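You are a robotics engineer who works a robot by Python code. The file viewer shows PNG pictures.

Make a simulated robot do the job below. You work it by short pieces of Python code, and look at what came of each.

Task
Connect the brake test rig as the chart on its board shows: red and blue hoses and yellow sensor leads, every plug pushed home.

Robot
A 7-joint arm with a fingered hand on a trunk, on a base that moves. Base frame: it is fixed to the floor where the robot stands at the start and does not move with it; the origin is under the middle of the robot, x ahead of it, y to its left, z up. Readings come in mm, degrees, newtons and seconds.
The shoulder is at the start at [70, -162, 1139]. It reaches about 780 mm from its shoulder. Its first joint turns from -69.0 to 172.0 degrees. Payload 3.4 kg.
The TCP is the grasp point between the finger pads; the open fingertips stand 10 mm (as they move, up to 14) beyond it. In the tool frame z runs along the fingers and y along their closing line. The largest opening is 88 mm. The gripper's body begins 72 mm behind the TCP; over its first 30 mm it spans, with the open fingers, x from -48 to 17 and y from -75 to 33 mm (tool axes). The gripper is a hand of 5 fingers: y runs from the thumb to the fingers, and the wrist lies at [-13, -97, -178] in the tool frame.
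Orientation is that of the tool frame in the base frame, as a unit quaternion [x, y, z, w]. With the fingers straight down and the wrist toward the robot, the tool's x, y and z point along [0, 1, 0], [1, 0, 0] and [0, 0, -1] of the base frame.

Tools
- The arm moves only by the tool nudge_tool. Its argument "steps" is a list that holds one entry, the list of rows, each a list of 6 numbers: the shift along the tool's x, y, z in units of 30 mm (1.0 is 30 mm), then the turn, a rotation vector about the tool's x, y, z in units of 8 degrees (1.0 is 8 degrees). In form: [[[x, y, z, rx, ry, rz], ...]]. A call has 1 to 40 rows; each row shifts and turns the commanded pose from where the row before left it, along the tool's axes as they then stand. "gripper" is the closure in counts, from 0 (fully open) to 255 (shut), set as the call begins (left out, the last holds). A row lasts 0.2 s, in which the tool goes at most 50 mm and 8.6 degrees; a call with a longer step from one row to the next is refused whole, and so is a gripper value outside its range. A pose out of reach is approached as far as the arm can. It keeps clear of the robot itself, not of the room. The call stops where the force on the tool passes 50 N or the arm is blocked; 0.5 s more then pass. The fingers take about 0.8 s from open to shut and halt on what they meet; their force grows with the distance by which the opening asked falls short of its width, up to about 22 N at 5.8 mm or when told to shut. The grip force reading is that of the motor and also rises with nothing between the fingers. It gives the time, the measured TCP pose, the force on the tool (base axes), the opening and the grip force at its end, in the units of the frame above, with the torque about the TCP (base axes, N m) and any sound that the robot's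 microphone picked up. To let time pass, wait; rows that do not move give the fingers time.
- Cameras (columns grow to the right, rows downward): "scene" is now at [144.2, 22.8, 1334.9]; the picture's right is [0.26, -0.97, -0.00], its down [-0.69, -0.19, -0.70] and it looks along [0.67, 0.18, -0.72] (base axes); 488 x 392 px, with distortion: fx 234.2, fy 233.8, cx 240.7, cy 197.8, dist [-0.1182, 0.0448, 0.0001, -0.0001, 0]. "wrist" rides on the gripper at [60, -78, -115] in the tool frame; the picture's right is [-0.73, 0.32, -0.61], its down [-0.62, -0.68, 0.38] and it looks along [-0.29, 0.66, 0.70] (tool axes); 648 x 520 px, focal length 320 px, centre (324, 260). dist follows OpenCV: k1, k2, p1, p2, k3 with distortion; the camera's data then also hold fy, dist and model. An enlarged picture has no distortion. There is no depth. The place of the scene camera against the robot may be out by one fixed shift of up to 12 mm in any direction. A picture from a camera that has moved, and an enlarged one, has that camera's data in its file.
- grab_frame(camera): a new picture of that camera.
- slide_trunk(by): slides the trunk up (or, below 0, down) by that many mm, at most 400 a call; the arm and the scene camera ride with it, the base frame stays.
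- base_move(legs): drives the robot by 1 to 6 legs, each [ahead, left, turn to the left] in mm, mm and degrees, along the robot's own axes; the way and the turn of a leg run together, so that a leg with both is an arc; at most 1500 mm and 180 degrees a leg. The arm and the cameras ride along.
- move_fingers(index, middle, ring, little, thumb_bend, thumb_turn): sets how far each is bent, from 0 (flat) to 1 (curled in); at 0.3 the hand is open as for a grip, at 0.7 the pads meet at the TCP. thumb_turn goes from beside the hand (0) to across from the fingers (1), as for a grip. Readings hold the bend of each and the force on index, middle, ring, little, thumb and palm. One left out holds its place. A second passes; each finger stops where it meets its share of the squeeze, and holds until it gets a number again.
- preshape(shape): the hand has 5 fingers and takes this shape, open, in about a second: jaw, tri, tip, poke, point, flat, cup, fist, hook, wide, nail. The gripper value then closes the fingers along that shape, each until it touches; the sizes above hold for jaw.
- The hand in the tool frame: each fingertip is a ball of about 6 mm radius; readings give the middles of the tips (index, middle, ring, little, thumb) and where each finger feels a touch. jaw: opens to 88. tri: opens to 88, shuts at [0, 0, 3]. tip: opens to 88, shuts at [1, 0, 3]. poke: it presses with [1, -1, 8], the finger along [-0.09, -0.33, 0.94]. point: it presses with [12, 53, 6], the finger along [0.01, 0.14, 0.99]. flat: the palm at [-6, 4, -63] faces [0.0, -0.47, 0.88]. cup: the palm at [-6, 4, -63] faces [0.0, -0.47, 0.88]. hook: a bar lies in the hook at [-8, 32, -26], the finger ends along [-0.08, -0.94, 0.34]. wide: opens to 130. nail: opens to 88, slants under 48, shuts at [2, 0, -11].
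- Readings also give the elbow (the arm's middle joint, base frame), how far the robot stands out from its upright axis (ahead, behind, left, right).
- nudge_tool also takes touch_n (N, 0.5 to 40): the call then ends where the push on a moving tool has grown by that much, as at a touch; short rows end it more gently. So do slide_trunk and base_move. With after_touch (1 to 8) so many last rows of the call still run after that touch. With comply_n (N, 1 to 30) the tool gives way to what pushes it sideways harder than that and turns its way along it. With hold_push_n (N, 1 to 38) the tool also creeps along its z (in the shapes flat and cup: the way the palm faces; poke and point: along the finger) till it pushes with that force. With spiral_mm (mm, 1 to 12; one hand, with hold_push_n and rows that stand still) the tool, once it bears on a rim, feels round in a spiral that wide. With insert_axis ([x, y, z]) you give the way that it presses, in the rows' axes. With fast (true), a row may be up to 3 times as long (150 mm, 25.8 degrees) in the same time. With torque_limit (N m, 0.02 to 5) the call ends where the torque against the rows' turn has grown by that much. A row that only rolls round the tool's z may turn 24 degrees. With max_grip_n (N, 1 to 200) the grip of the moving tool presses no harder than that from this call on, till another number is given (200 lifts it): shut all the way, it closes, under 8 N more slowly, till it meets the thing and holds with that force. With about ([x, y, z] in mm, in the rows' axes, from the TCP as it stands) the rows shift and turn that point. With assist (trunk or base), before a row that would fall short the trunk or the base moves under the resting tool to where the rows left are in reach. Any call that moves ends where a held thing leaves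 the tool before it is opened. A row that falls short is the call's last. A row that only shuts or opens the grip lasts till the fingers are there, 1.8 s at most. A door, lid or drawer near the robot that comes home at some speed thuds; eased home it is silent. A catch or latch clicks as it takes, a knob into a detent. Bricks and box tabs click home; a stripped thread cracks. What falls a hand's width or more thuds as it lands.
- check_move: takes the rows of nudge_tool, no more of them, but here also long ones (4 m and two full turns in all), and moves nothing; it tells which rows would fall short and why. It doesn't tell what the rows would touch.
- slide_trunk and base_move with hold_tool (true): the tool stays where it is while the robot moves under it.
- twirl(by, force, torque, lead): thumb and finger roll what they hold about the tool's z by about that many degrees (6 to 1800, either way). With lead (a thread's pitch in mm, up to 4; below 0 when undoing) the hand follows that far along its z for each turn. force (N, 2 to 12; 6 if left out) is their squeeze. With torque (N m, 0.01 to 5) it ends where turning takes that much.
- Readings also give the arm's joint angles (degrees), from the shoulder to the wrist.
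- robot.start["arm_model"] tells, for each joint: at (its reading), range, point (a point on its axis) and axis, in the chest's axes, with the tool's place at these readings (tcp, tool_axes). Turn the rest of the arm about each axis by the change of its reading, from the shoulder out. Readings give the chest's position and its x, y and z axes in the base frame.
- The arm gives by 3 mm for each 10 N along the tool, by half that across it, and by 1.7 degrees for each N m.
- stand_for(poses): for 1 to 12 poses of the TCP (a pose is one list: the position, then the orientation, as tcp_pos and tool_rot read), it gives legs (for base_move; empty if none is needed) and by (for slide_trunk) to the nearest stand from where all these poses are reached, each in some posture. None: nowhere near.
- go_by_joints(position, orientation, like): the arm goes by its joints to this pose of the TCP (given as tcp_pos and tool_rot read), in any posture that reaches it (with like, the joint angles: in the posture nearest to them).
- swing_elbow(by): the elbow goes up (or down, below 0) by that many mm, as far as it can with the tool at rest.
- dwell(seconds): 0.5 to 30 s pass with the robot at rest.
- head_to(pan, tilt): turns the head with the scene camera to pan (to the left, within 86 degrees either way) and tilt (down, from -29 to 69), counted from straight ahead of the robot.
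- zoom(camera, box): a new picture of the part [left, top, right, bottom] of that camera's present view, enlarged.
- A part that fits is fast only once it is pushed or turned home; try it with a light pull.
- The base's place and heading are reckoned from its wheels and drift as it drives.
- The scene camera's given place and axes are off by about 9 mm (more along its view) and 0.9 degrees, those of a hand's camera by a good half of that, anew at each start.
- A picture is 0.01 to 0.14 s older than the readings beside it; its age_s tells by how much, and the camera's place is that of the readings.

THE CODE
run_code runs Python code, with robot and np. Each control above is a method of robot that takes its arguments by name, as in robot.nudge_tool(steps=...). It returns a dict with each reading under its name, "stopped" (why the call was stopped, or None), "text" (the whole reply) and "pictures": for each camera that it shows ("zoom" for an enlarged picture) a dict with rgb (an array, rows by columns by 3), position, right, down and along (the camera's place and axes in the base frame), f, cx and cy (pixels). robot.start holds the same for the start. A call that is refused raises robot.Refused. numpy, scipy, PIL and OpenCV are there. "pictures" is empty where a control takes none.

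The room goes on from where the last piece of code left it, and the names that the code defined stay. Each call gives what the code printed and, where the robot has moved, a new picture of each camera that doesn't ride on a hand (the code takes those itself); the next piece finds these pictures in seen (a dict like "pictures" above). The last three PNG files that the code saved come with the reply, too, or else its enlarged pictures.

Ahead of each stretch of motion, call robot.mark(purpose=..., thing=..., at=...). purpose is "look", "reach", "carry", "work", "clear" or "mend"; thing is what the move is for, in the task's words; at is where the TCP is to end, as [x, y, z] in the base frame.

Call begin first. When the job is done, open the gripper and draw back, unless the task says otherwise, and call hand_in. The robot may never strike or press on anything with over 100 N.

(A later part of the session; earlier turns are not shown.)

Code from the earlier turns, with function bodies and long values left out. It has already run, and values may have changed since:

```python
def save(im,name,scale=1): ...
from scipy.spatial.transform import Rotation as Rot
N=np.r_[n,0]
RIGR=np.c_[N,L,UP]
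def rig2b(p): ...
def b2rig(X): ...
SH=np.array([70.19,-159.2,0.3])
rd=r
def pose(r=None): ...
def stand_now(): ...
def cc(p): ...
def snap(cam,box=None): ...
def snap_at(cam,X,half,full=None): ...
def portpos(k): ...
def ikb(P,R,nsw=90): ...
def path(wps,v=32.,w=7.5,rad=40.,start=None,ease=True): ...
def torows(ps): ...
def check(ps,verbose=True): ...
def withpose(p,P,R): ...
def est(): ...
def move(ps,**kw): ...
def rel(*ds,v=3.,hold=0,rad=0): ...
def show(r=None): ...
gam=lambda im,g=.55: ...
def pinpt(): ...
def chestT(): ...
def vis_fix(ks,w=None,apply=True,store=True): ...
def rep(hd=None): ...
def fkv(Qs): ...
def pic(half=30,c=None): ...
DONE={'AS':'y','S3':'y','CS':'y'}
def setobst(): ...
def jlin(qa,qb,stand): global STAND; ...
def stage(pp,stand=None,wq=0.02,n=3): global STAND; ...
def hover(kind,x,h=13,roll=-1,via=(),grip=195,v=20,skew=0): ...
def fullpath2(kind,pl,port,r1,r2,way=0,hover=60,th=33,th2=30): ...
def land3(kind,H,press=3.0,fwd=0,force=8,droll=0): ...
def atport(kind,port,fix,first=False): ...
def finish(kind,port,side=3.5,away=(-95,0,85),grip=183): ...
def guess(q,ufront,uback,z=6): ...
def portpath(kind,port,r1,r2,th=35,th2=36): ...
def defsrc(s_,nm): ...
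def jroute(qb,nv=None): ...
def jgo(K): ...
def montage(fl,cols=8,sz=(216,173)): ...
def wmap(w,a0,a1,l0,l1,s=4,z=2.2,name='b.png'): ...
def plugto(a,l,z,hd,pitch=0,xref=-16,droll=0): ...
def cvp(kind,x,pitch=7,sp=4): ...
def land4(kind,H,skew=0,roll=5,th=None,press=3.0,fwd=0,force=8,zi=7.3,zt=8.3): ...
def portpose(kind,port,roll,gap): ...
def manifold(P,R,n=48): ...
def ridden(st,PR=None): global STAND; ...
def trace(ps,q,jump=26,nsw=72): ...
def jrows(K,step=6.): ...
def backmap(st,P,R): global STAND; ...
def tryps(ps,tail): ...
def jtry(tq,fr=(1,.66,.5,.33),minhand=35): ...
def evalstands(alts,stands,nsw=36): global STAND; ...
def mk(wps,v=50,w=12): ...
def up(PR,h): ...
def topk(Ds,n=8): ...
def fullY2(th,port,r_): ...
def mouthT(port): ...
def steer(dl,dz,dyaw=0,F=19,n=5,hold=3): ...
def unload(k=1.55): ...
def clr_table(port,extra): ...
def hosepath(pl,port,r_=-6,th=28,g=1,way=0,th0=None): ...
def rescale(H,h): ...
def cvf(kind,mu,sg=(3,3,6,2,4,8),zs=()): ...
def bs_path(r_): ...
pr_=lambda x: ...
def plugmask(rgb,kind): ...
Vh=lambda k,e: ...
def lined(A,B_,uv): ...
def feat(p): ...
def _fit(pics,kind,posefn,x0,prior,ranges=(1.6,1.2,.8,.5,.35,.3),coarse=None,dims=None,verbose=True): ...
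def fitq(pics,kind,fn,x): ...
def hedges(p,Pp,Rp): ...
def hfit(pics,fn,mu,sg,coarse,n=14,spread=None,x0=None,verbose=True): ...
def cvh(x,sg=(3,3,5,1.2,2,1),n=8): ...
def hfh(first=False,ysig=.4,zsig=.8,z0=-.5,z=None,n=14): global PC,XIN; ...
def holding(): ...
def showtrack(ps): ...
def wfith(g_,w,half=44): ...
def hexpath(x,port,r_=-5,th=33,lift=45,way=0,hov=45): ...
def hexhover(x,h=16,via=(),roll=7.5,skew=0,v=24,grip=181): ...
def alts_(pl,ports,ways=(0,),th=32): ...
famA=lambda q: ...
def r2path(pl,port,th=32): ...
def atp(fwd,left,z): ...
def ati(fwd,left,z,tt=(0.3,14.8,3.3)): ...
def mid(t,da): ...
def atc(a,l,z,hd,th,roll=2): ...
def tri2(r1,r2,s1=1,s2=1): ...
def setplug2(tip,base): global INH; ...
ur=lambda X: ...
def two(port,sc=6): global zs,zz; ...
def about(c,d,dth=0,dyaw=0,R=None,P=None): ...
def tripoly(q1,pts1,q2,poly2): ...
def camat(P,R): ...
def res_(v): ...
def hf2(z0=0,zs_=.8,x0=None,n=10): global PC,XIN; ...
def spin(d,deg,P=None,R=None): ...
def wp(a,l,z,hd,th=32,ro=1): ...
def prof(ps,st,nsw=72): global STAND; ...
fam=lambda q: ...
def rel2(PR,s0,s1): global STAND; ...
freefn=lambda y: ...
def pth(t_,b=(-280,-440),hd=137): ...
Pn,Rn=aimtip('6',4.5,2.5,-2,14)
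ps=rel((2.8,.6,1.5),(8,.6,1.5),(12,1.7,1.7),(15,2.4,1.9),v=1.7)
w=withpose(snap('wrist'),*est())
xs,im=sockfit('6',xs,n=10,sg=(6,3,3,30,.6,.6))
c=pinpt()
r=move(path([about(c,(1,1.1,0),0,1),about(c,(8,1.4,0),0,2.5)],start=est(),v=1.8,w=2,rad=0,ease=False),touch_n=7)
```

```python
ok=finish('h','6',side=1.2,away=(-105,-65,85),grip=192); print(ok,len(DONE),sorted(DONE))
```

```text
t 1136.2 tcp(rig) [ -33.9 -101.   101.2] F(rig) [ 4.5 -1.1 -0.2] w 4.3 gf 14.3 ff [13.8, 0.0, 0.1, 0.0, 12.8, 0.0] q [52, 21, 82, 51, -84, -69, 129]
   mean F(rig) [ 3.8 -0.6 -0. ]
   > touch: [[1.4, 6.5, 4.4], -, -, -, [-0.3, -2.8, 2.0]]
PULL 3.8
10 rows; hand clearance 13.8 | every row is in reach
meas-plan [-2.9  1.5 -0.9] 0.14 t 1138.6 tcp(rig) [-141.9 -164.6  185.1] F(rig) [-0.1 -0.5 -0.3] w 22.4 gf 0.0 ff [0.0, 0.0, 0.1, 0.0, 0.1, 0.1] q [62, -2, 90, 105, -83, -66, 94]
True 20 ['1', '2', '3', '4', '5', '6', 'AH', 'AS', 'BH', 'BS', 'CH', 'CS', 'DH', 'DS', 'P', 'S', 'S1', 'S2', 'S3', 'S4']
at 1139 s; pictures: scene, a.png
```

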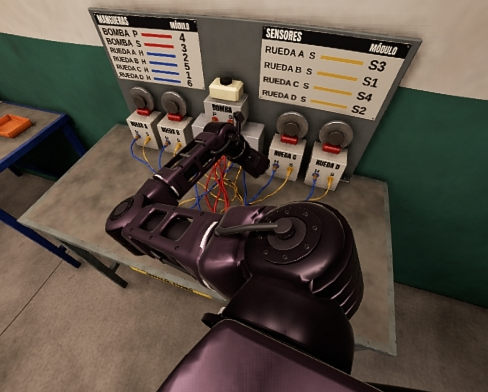

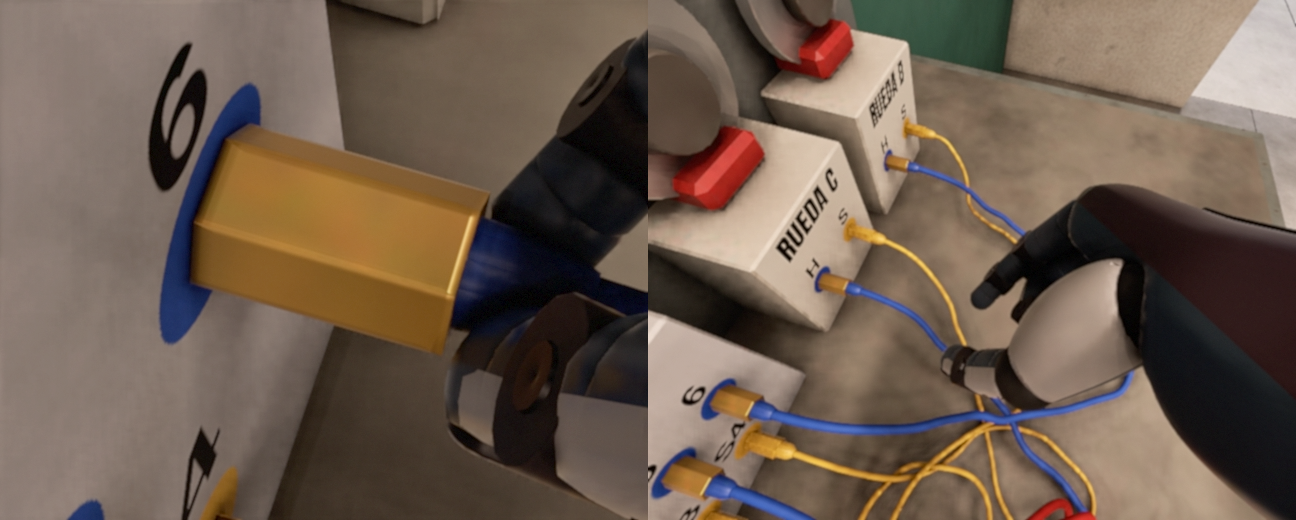

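```python
show()
P,R=pose()
print(b2rig(P).round(1)); print((RIGR.T@R).round(2))
s=snap('scene'); w=snap('wrist')
from PIL import Image
Image.fromarray(s['rgb']).resize((976,784),Image.LANCZOS).save('/tmp/s.png')
Image.fromarray(w['rgb']).save('/tmp/w.png')
print(stand_now() if callable(stand_now) else stand_now)
```

```text
t 1138.6 tcp(rig) [-141.9 -164.6  185.1] F(rig) [-0.1 -0.5 -0.3] w 22.4 gf 0.0 ff [0.0, 0.0, 0.1, 0.0, 0.1, 0.1] q [62, -2, 90, 105, -83, -66, 94]
[-141.9 -164.6  185.1]
[[ 0.84 -0.09  0.53]
 [-0.2  -0.97  0.16]
 [ 0.5  -0.24 -0.83]]
(np.float64(-713.3052552473152), np.float64(-360.9014211863552), np.float64(83.4740533501786), np.float64(480.2172226948593))
at 1139 s; pictures: s.png, w.png
```

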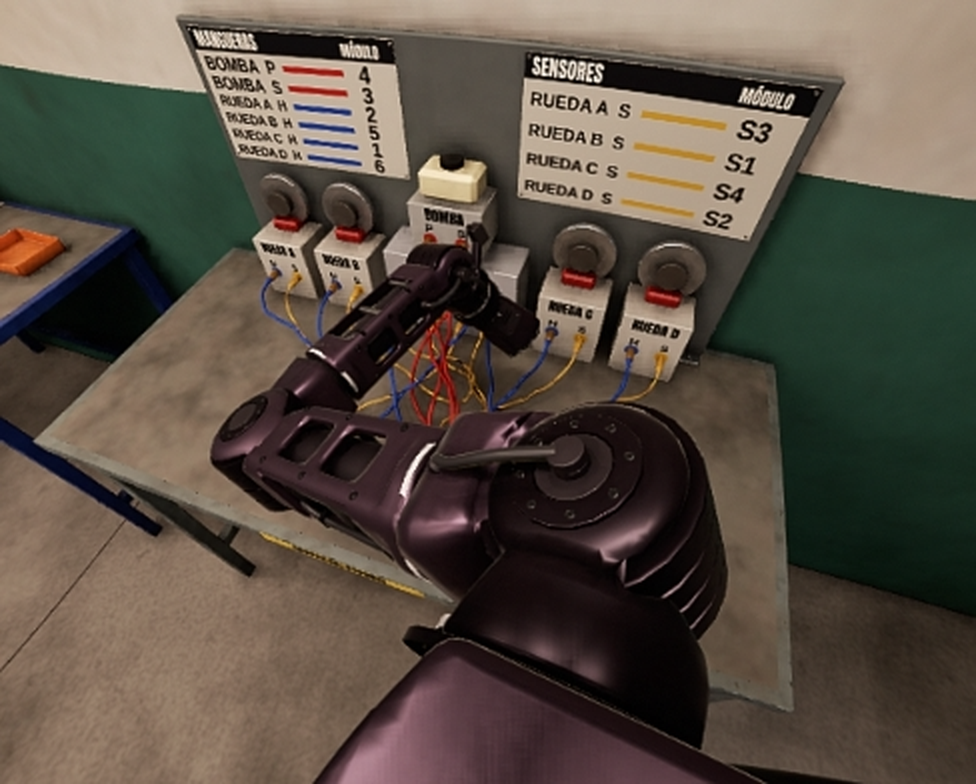

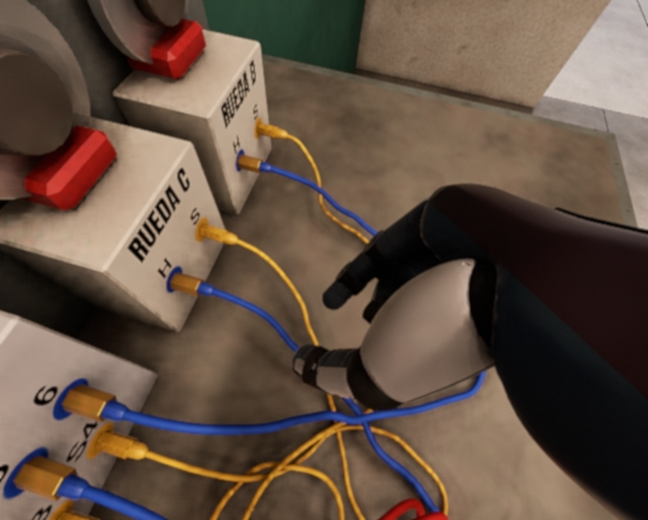

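```python
q0=np.array(rd['joint angles'],float)
st=stand_now()
cam=cc(s)['position']
print(b2rig(cam), b2rig(np.array(rd['elbow'])))
print(rd['chest position'], b2rig(np.array(rd['chest position'])))
print(DONE)
```

```text
[-637.154 -276.838  686.241] [-498.432  -36.094  333.617]
[132.2, -325.5, 1360.7] [-712.138 -358.635  480.217]
{'AS': 'y', 'S3': 'y', 'CS': 'y', 'S4': 'y', 'DS': 'y', 'S2': 'y', 'S1': 'y', 'BS': 'y', '2': 'h', 'AH': 'h', 'BH': 'h', '5': 'h', '3': 'h', 'S': 'h', 'P': 'h', '4': 'h', 'CH': 'h', '1': 'h', 'DH': 'h', '6': 'h'}
at 1139 s; pictures: none, as the robot has not moved
```

```python
am=robot.start['arm_model']
q0=np.array(am['at'],float)
qn=np.array(rd['joint angles'],float)
Pk,Rk,Ek,Wk,_=fkv(qn[None]); print('fk err',(Pk[0]-pose()[0]).round(1),(Ek[0]-np.array(rd['elbow'])).round(1))
ports=np.array([portpos(k) for k in DONE])
pts=np.vstack([ports,ports+RIGR@np.array([-40,0,0]),[rig2b([a,l,10]) for a in (-100,-200,-280) for l in (-200,-100,0,100,200)]])
c_,Rc_=chestT(); SHb=c_+Rc_@SH
def segd(A,B,X):
    # min distance between sample points on A-B and the sight lines cam->X
    S=A+(B-A)*np.linspace(0,1,9)[:,None]
    D=X-cam; L=np.linalg.norm(D,axis=1); U=D/L[:,None]
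    t=np.clip((S-cam)@U.T,0,L[None]); C=cam+t[...,None]*U[None]
    return np.linalg.norm(S[:,None]-C,axis=2).min(0)
def occl(q):
    P,R,E,W,_=fkv(q[None])
    d=np.minimum.reduce([segd(SHb,E[0],pts)-65,segd(E[0],W[0],pts)-50,segd(W[0],P[0],pts)-55])
    return (d[:40]<0).sum(),(d[40:]<0).sum(),d[:40].min().round()
print('now',occl(qn))
Pn,Rn=pose()
res=[]
for a in (-200,-260,-320,-380,-440):
  for l in (-480,-400,-320,-240,-160,-60,60,160):
    for z in (200,260,330):
      for yaw in (-60,-40,-20,0,20,40):
        P=rig2b([a,l,z]); R=Rot.from_rotvec([0,0,np.radians(yaw)]).as_matrix()@Rn
        Q,m=ikb(P,R,48)
        for q,mm in zip(Q,m):
            if mm>6 and np.abs(q-qn).max()<75:
                o=occl(q)
                if o[0]<=4: res.append((o,np.abs(q-qn).max().round(),round(mm),a,l,z,yaw,q.round().tolist()))
res.sort(key=lambda r:(r[0][0],r[1]+3*r[0][1]))
print(len(res))
for r_ in res[:20]: print(r_)
```

```text
fk err [-2.6 -0.1 -0.3] [ 1.4 -2.  -0.8]
now (np.int64(27), np.int64(12), np.float64(-48.0))
42
((np.int64(0), np.int64(15), np.float64(1.0)), np.float64(51.0), 6, -320, -160, 200, 0, [107.0, -17.0, 139.0, 134.0, -106.0, -15.0, 108.0])
((np.int64(0), np.int64(12), np.float64(11.0)), np.float64(72.0), 7, -320, 160, 200, 20, [93.0, -16.0, 126.0, 60.0, -154.0, -60.0, 157.0])
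((np.int64(1), np.int64(6), np.float64(-4.0)), np.float64(35.0), 8, -260, 160, 200, 40, [62.0, -15.0, 62.0, 70.0, -85.0, -73.0, 109.0])
((np.int64(1), np.int64(6), np.float64(-4.0)), np.float64(35.0), 6, -260, 160, 200, 40, [65.0, -17.0, 69.0, 70.0, -91.0, -69.0, 109.0])
((np.int64(1), np.int64(11), np.float64(-1.0)), np.float64(22.0), 6, -200, 60, 330, 40, [84.0, -17.0, 79.0, 96.0, -95.0, -65.0, 75.0])
((np.int64(1), np.int64(12), np.float64(-1.0)), np.float64(27.0), 8, -200, 60, 330, 20, [84.0, -14.0, 79.0, 85.0, -109.0, -73.0, 105.0])
((np.int64(1), np.int64(15), np.float64(-1.0)), np.float64(33.0), 8, -200, 60, 330, 20, [89.0, -15.0, 86.0, 85.0, -115.0, -68.0, 107.0])
((np.int64(1), np.int64(15), np.float64(-1.0)), np.float64(38.0), 6, -200, 60, 330, 40, [100.0, -17.0, 100.0, 96.0, -111.0, -47.0, 80.0])
((np.int64(1), np.int64(15), np.float64(-1.0)), np.float64(39.0), 8, -200, 60, 330, 20, [94.0, -15.0, 93.0, 85.0, -121.0, -64.0, 110.0])
((np.int64(1), np.int64(15), np.float64(-0.0)), np.float64(40.0), 7, -200, 160, 330, 40, [82.0, -8.0, 72.0, 66.0, -99.0, -74.0, 99.0])
((np.int64(1), np.int64(15), np.float64(-0.0)), np.float64(40.0), 11, -200, 160, 330, 40, [86.0, -9.0, 79.0, 66.0, -105.0, -70.0, 100.0])
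((np.int64(1), np.int64(15), np.float64(-0.0)), np.float64(40.0), 13, -200, 160, 330, 40, [90.0, -10.0, 86.0, 66.0, -112.0, -66.0, 102.0])
((np.int64(1), np.int64(11), np.float64(-2.0)), np.float64(54.0), 9, -260, 160, 200, 20, [78.0, -11.0, 91.0, 51.0, -120.0, -72.0, 141.0])
((np.int64(1), np.int64(12), np.float64(-4.0)), np.float64(51.0), 7, -260, 160, 200, 40, [90.0, -16.0, 115.0, 70.0, -134.0, -43.0, 121.0])
((np.int64(1), np.int64(12), np.float64(-2.0)), np.float64(54.0), 12, -260, 160, 200, 20, [81.0, -11.0, 99.0, 51.0, -127.0, -69.0, 143.0])
((np.int64(1), np.int64(12), np.float64(-2.0)), np.float64(54.0), 13, -260, 160, 200, 20, [84.0, -10.0, 106.0, 51.0, -135.0, -66.0, 146.0])
((np.int64(1), np.int64(15), np.float64(-1.0)), np.float64(46.0), 9, -200, 60, 330, 20, [99.0, -14.0, 100.0, 85.0, -128.0, -59.0, 113.0])
((np.int64(1), np.int64(15), np.float64(-2.0)), np.float64(60.0), 14, -260, 160, 200, 20, [87.0, -9.0, 114.0, 51.0, -142.0, -64.0, 149.0])
((np.int64(1), np.int64(15), np.float64(-4.0)), np.float64(61.0), 9, -260, 160, 200, 40, [93.0, -14.0, 122.0, 70.0, -144.0, -40.0, 127.0])
((np.int64(1), np.int64(15), np.float64(-2.0)), np.float64(68.0), 13, -260, 160, 200, 20, [89.0, -8.0, 121.0, 51.0, -151.0, -62.0, 152.0])
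at 1139 s; pictures: none, as the robot has not moved
```

```python
keys=list(DONE)
mod=[k for k in keys if k not in ('AS','AH','BS','BH','CS','CH','DS','DH')]
pm=np.array([portpos(k) for k in mod]); pts=np.vstack([pm,pm+RIGR@np.array([-40,0,0])])
def occ2(q):
    P,R,E,W,_=fkv(q[None])
    d=np.minimum.reduce([segd(SHb,E[0],pts)-65,segd(E[0],W[0],pts)-50,segd(W[0],P[0],pts)-55]); return round(d.min())
res=[]
for a in (-240,-280,-320,-360):
  for l in (-160,-100,-40,20,80,140):
    for z in (240,280,320):
      for yaw in (0,20,30,40,55):
        P=rig2b([a,l,z]); R=Rot.from_rotvec([0,0,np.radians(yaw)]).as_matrix()@Rn
        Q,m=ikb(P,R,72)
        ok=m>8
        if not ok.any(): continue
        Q=Q[ok];m=m[ok]; i=np.linalg.norm(Q-qn,axis=1).argmin()
        if np.abs(Q[i]-qn).max()<60: res.append((occ2(Q[i]),round(np.linalg.norm(P-Pn)),round(m[i]),a,l,z,yaw,Q[i].round().tolist()))
res=[r for r in res if r[0]>-5]; res.sort(key=lambda r:r[1]-3*min(r[0],25))
for r_ in res[:15]: print(r_)
z1=snap_at('scene',(portpos('AS')+portpos('BH'))/2,170,s); z2=snap_at('scene',(portpos('CS')+portpos('DH'))/2,150,s)
save(z1['rgb'],'/tmp/z1.png',1.5); save(z2['rgb'],'/tmp/z2.png',1.5)
```

```text
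(9, 269, 10, -240, 80, 240, 0, [90.0, -12.0, 106.0, 67.0, -134.0, -71.0, 149.0])
(17, 325, 9, -240, 140, 240, 20, [80.0, -13.0, 87.0, 61.0, -116.0, -72.0, 131.0])
(-2, 269, 8, -240, 80, 240, 40, [105.0, -15.0, 127.0, 95.0, -136.0, -26.0, 107.0])
(1, 280, 9, -240, 80, 280, 0, [97.0, -12.0, 110.0, 69.0, -141.0, -72.0, 149.0])
(-3, 269, 8, -240, 80, 240, 55, [106.0, -15.0, 126.0, 102.0, -100.0, -20.0, 59.0])
(12, 325, 8, -240, 140, 240, 30, [91.0, -15.0, 108.0, 70.0, -131.0, -54.0, 124.0])
(12, 334, 9, -240, 140, 280, 20, [87.0, -14.0, 92.0, 63.0, -123.0, -72.0, 130.0])
(7, 325, 8, -240, 140, 240, 40, [97.0, -15.0, 118.0, 77.0, -136.0, -40.0, 115.0])
(2, 325, 9, -240, 140, 240, 55, [101.0, -14.0, 122.0, 86.0, -122.0, -28.0, 86.0])
(5, 334, 8, -240, 140, 280, 30, [98.0, -15.0, 112.0, 72.0, -138.0, -54.0, 125.0])
(6, 347, 8, -240, 140, 320, 20, [93.0, -14.0, 96.0, 64.0, -129.0, -73.0, 129.0])
at 1139 s; pictures: z1.png, z2.png
```

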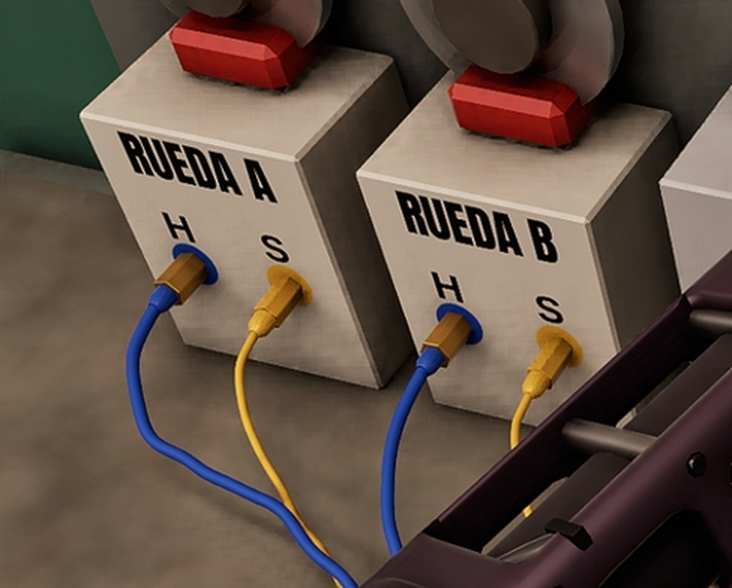

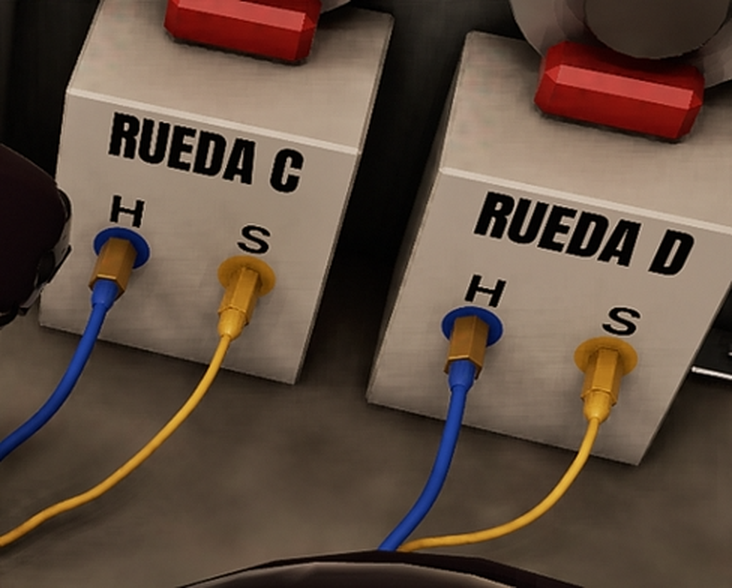

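```python
Rz=lambda d:Rot.from_rotvec([0,0,np.radians(d)]).as_matrix()
cands={}
for nm,(a,l,z,yaw) in dict(A=(-250,110,270,30),B=(-260,140,270,35),C=(-240,80,270,25)).items():
    ps=path([(rig2b([-185,-130,265]),Rz(6)@Rn),(rig2b([a,l,z]),Rz(yaw)@Rn)],rad=70,start=est())
    print(nm); check(ps); showtrack(ps); cands[nm]=ps
    P,R=ps[-1]; cp=P+R@np.array([60,-78,-115]); al=R@np.array([-0.29,0.66,0.70]); print('wrist cam',b2rig(cp).round(),(al@RIGR).round(2))
print(robot.check_move(steps=[torows(cands['A'])])['text'])
```

```text
A
13 rows; hand clearance 134.2 | every row is in reach
margin 9 [[88, 2, 113, 107, -104, -37, 95], [114, -4, 126, 112, -145, -24, 122], [111, -12, 129, 98, -154, -33, 131], [107, -14, 128, 83, -154, -42, 132]]
wrist cam [-276.  147.  414.] [ 0.3  -0.37 -0.88]
B
14 rows; hand clearance 134.2 | every row is in reach
margin 8 [[88, 2, 113, 107, -104, -37, 95], [114, -5, 126, 113, -145, -24, 121], [108, -15, 126, 94, -148, -36, 126], [106, -14, 129, 78, -156, -42, 132]]
wrist cam [-289.  175.  414.] [ 0.33 -0.34 -0.88]
C
12 rows; hand clearance 134.2 | every row is in reach
margin 9 [[88, 2, 113, 107, -104, -37, 95], [114, -4, 126, 112, -146, -24, 122], [111, -11, 129, 97, -154, -35, 133], [108, -14, 127, 88, -152, -41, 132]]
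wrist cam [-263.  119.  414.] [ 0.26 -0.4  -0.88]
every row is in reach
fingertips at the last pose, as now bent (base frame): [[460.0, 240.0, 1145.0], [431.0, 231.0, 1182.0], [418.0, 223.0, 1180.0], [409.0, 217.0, 1181.0], [438.0, 265.0, 1154.0]]
at 1139 s; pictures: scene
```

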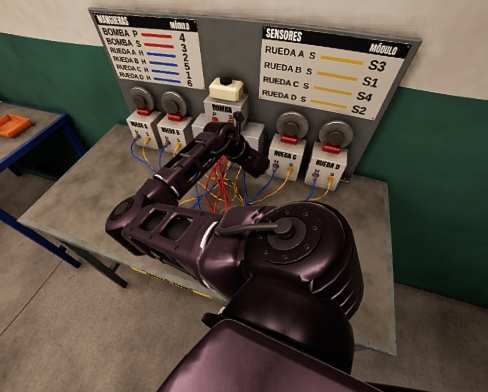

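```python
ps=cands['A']
robot.mark(purpose='clear',thing='brake test rig',at=[float(v) for v in ps[-1][0]])
move(ps,gripper=0)
s=snap('scene'); w=snap('wrist')
ctr=np.mean([portpos(k) for k in mod],0)
z1=snap_at('scene',ctr,170,s); z2=snap_at('wrist',ctr,170,w)
save(w['rgb'],'/tmp/w.png',1.3); save(z1['rgb'],'/tmp/z1.png',2); save(z2['rgb'],'/tmp/z2.png',1.6)
```

```text
meas-plan [-0.4  0.1  1.8] 0.29 t 1141.6 tcp(rig) [-250.6  110.2  271.9] F(rig) [-0.4  0.  -0.6] w 88.0 gf 0.1 ff [0.0, 0.1, 0.0, 0.1, 0.0, 0.0] q [67, -18, 62, 83, -91, -81, 105]
at 1142 s; pictures: scene, w.png, z1.png, z2.png
```

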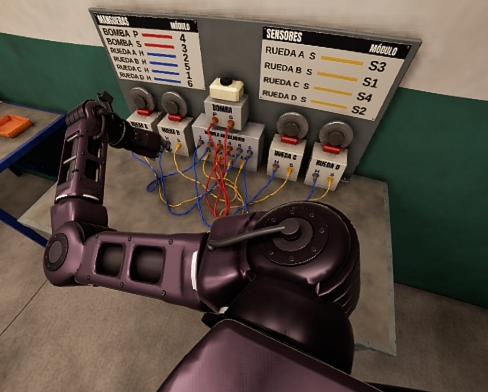

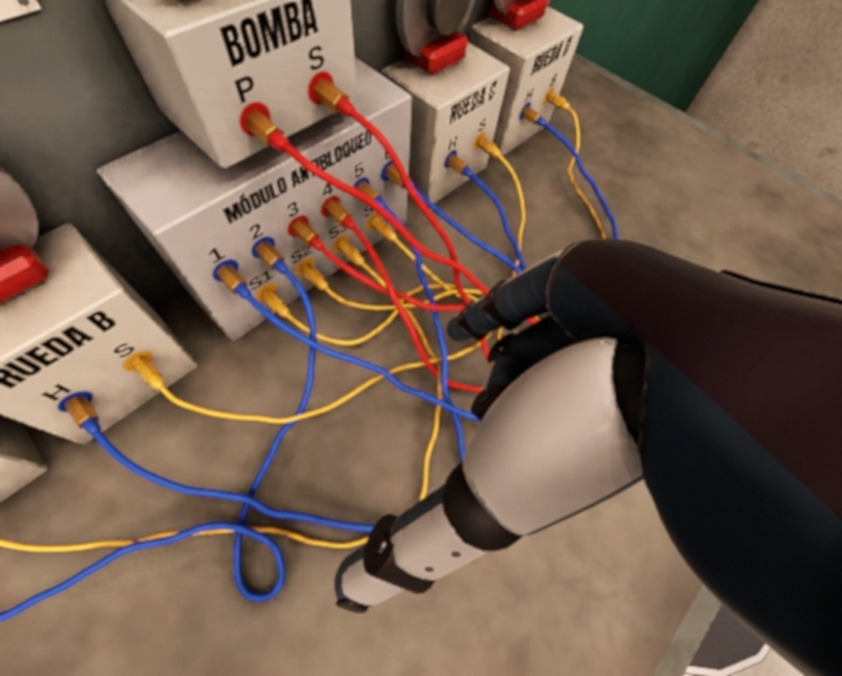

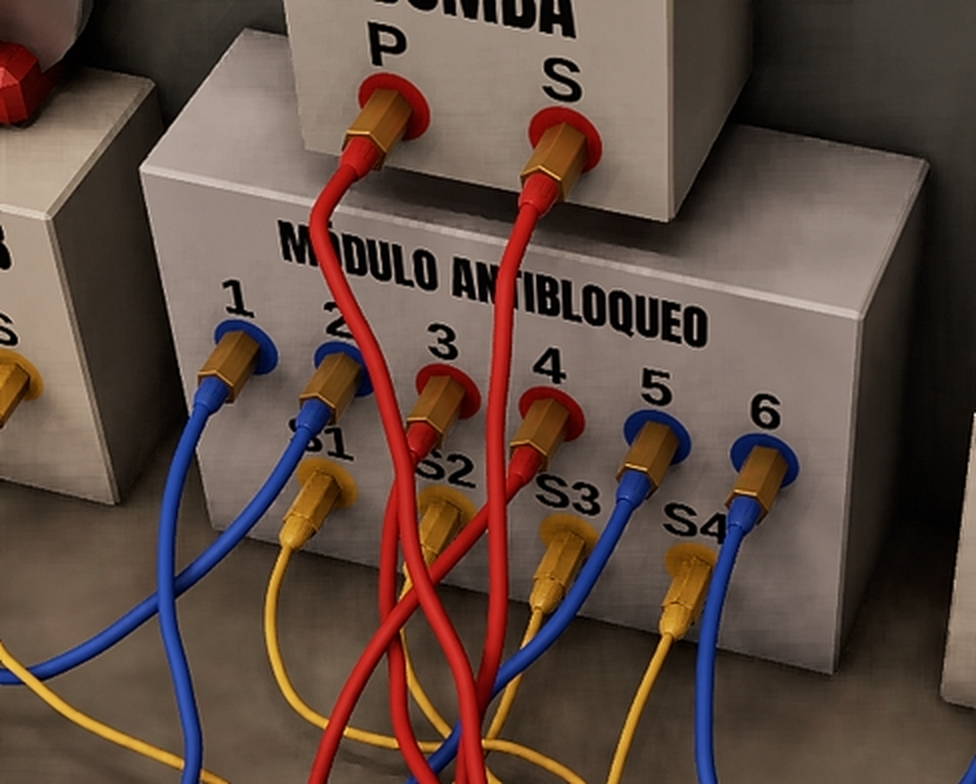

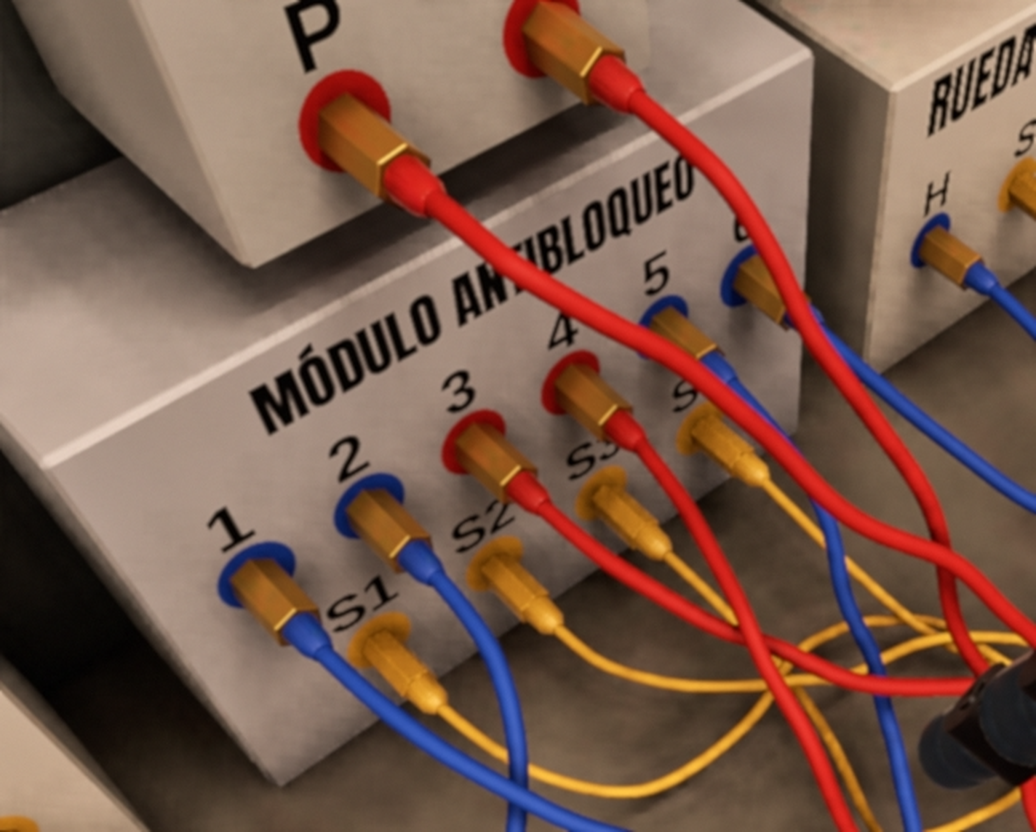

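```python
za=snap('scene',[160,135,290,240]); zb=snap('scene',[110,100,350,260]); zc=snap('scene',[85,5,415,125])
save(za['rgb'],'/tmp/za.png',2.4); save(zb['rgb'],'/tmp/zb.png',2.4); save(zc['rgb'],'/tmp/zc.png',2)
```

```text
at 1142 s; pictures: za.png, zb.png, zc.png
```

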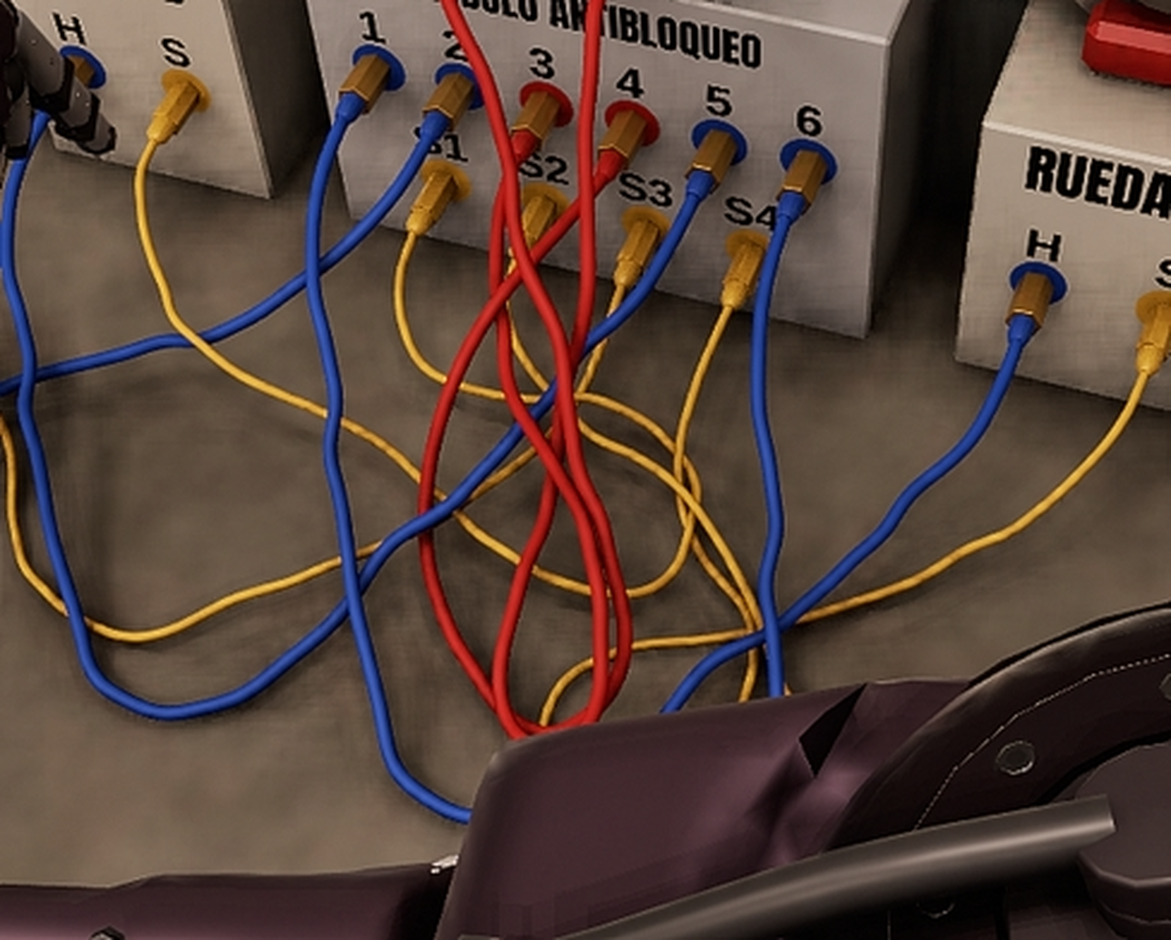

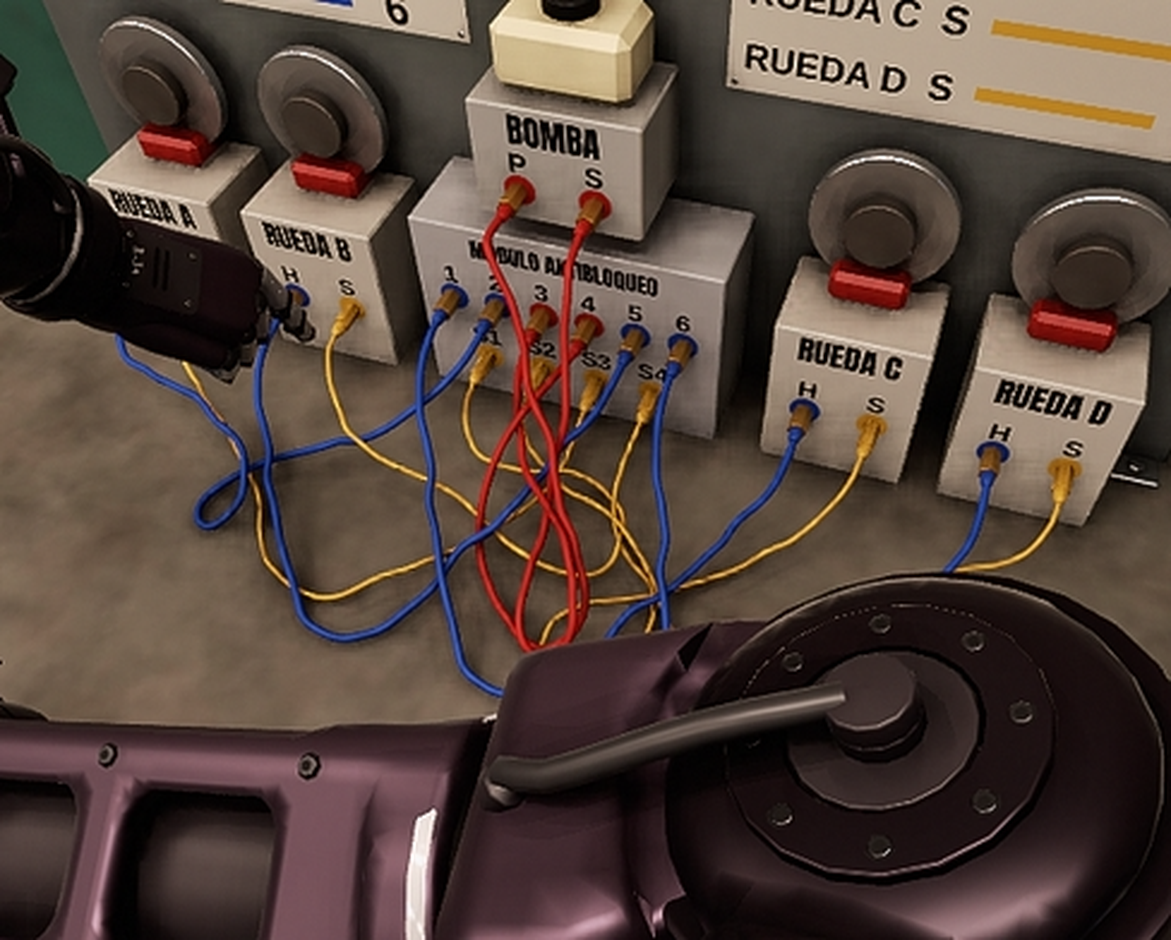

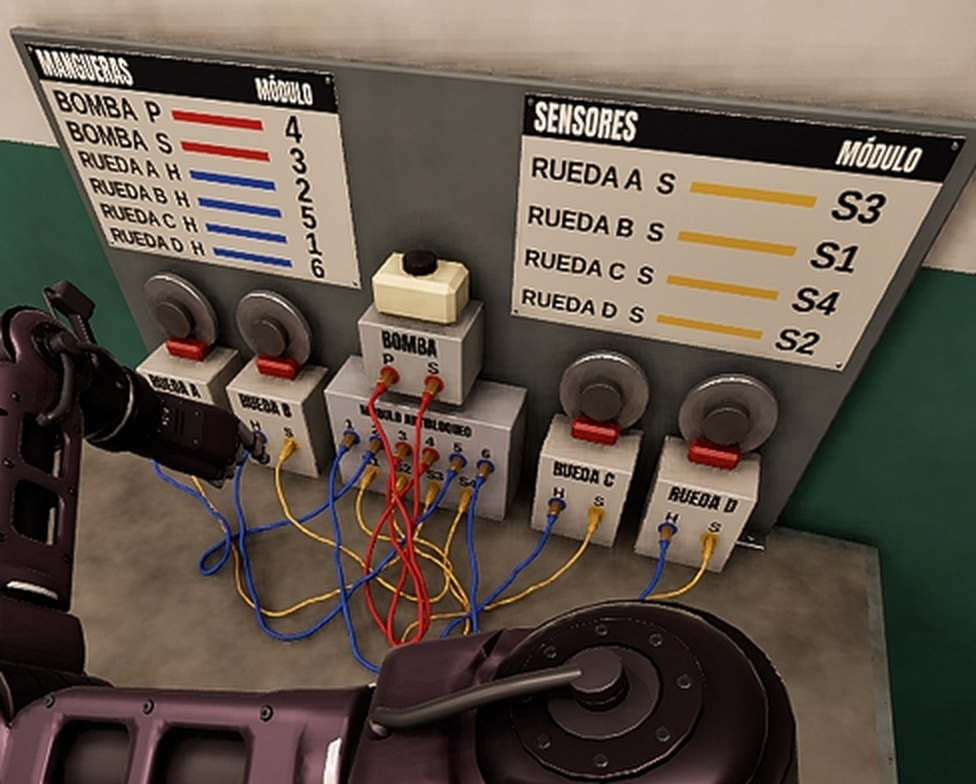

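Request:
hand_in()

```text
Handed in.
```

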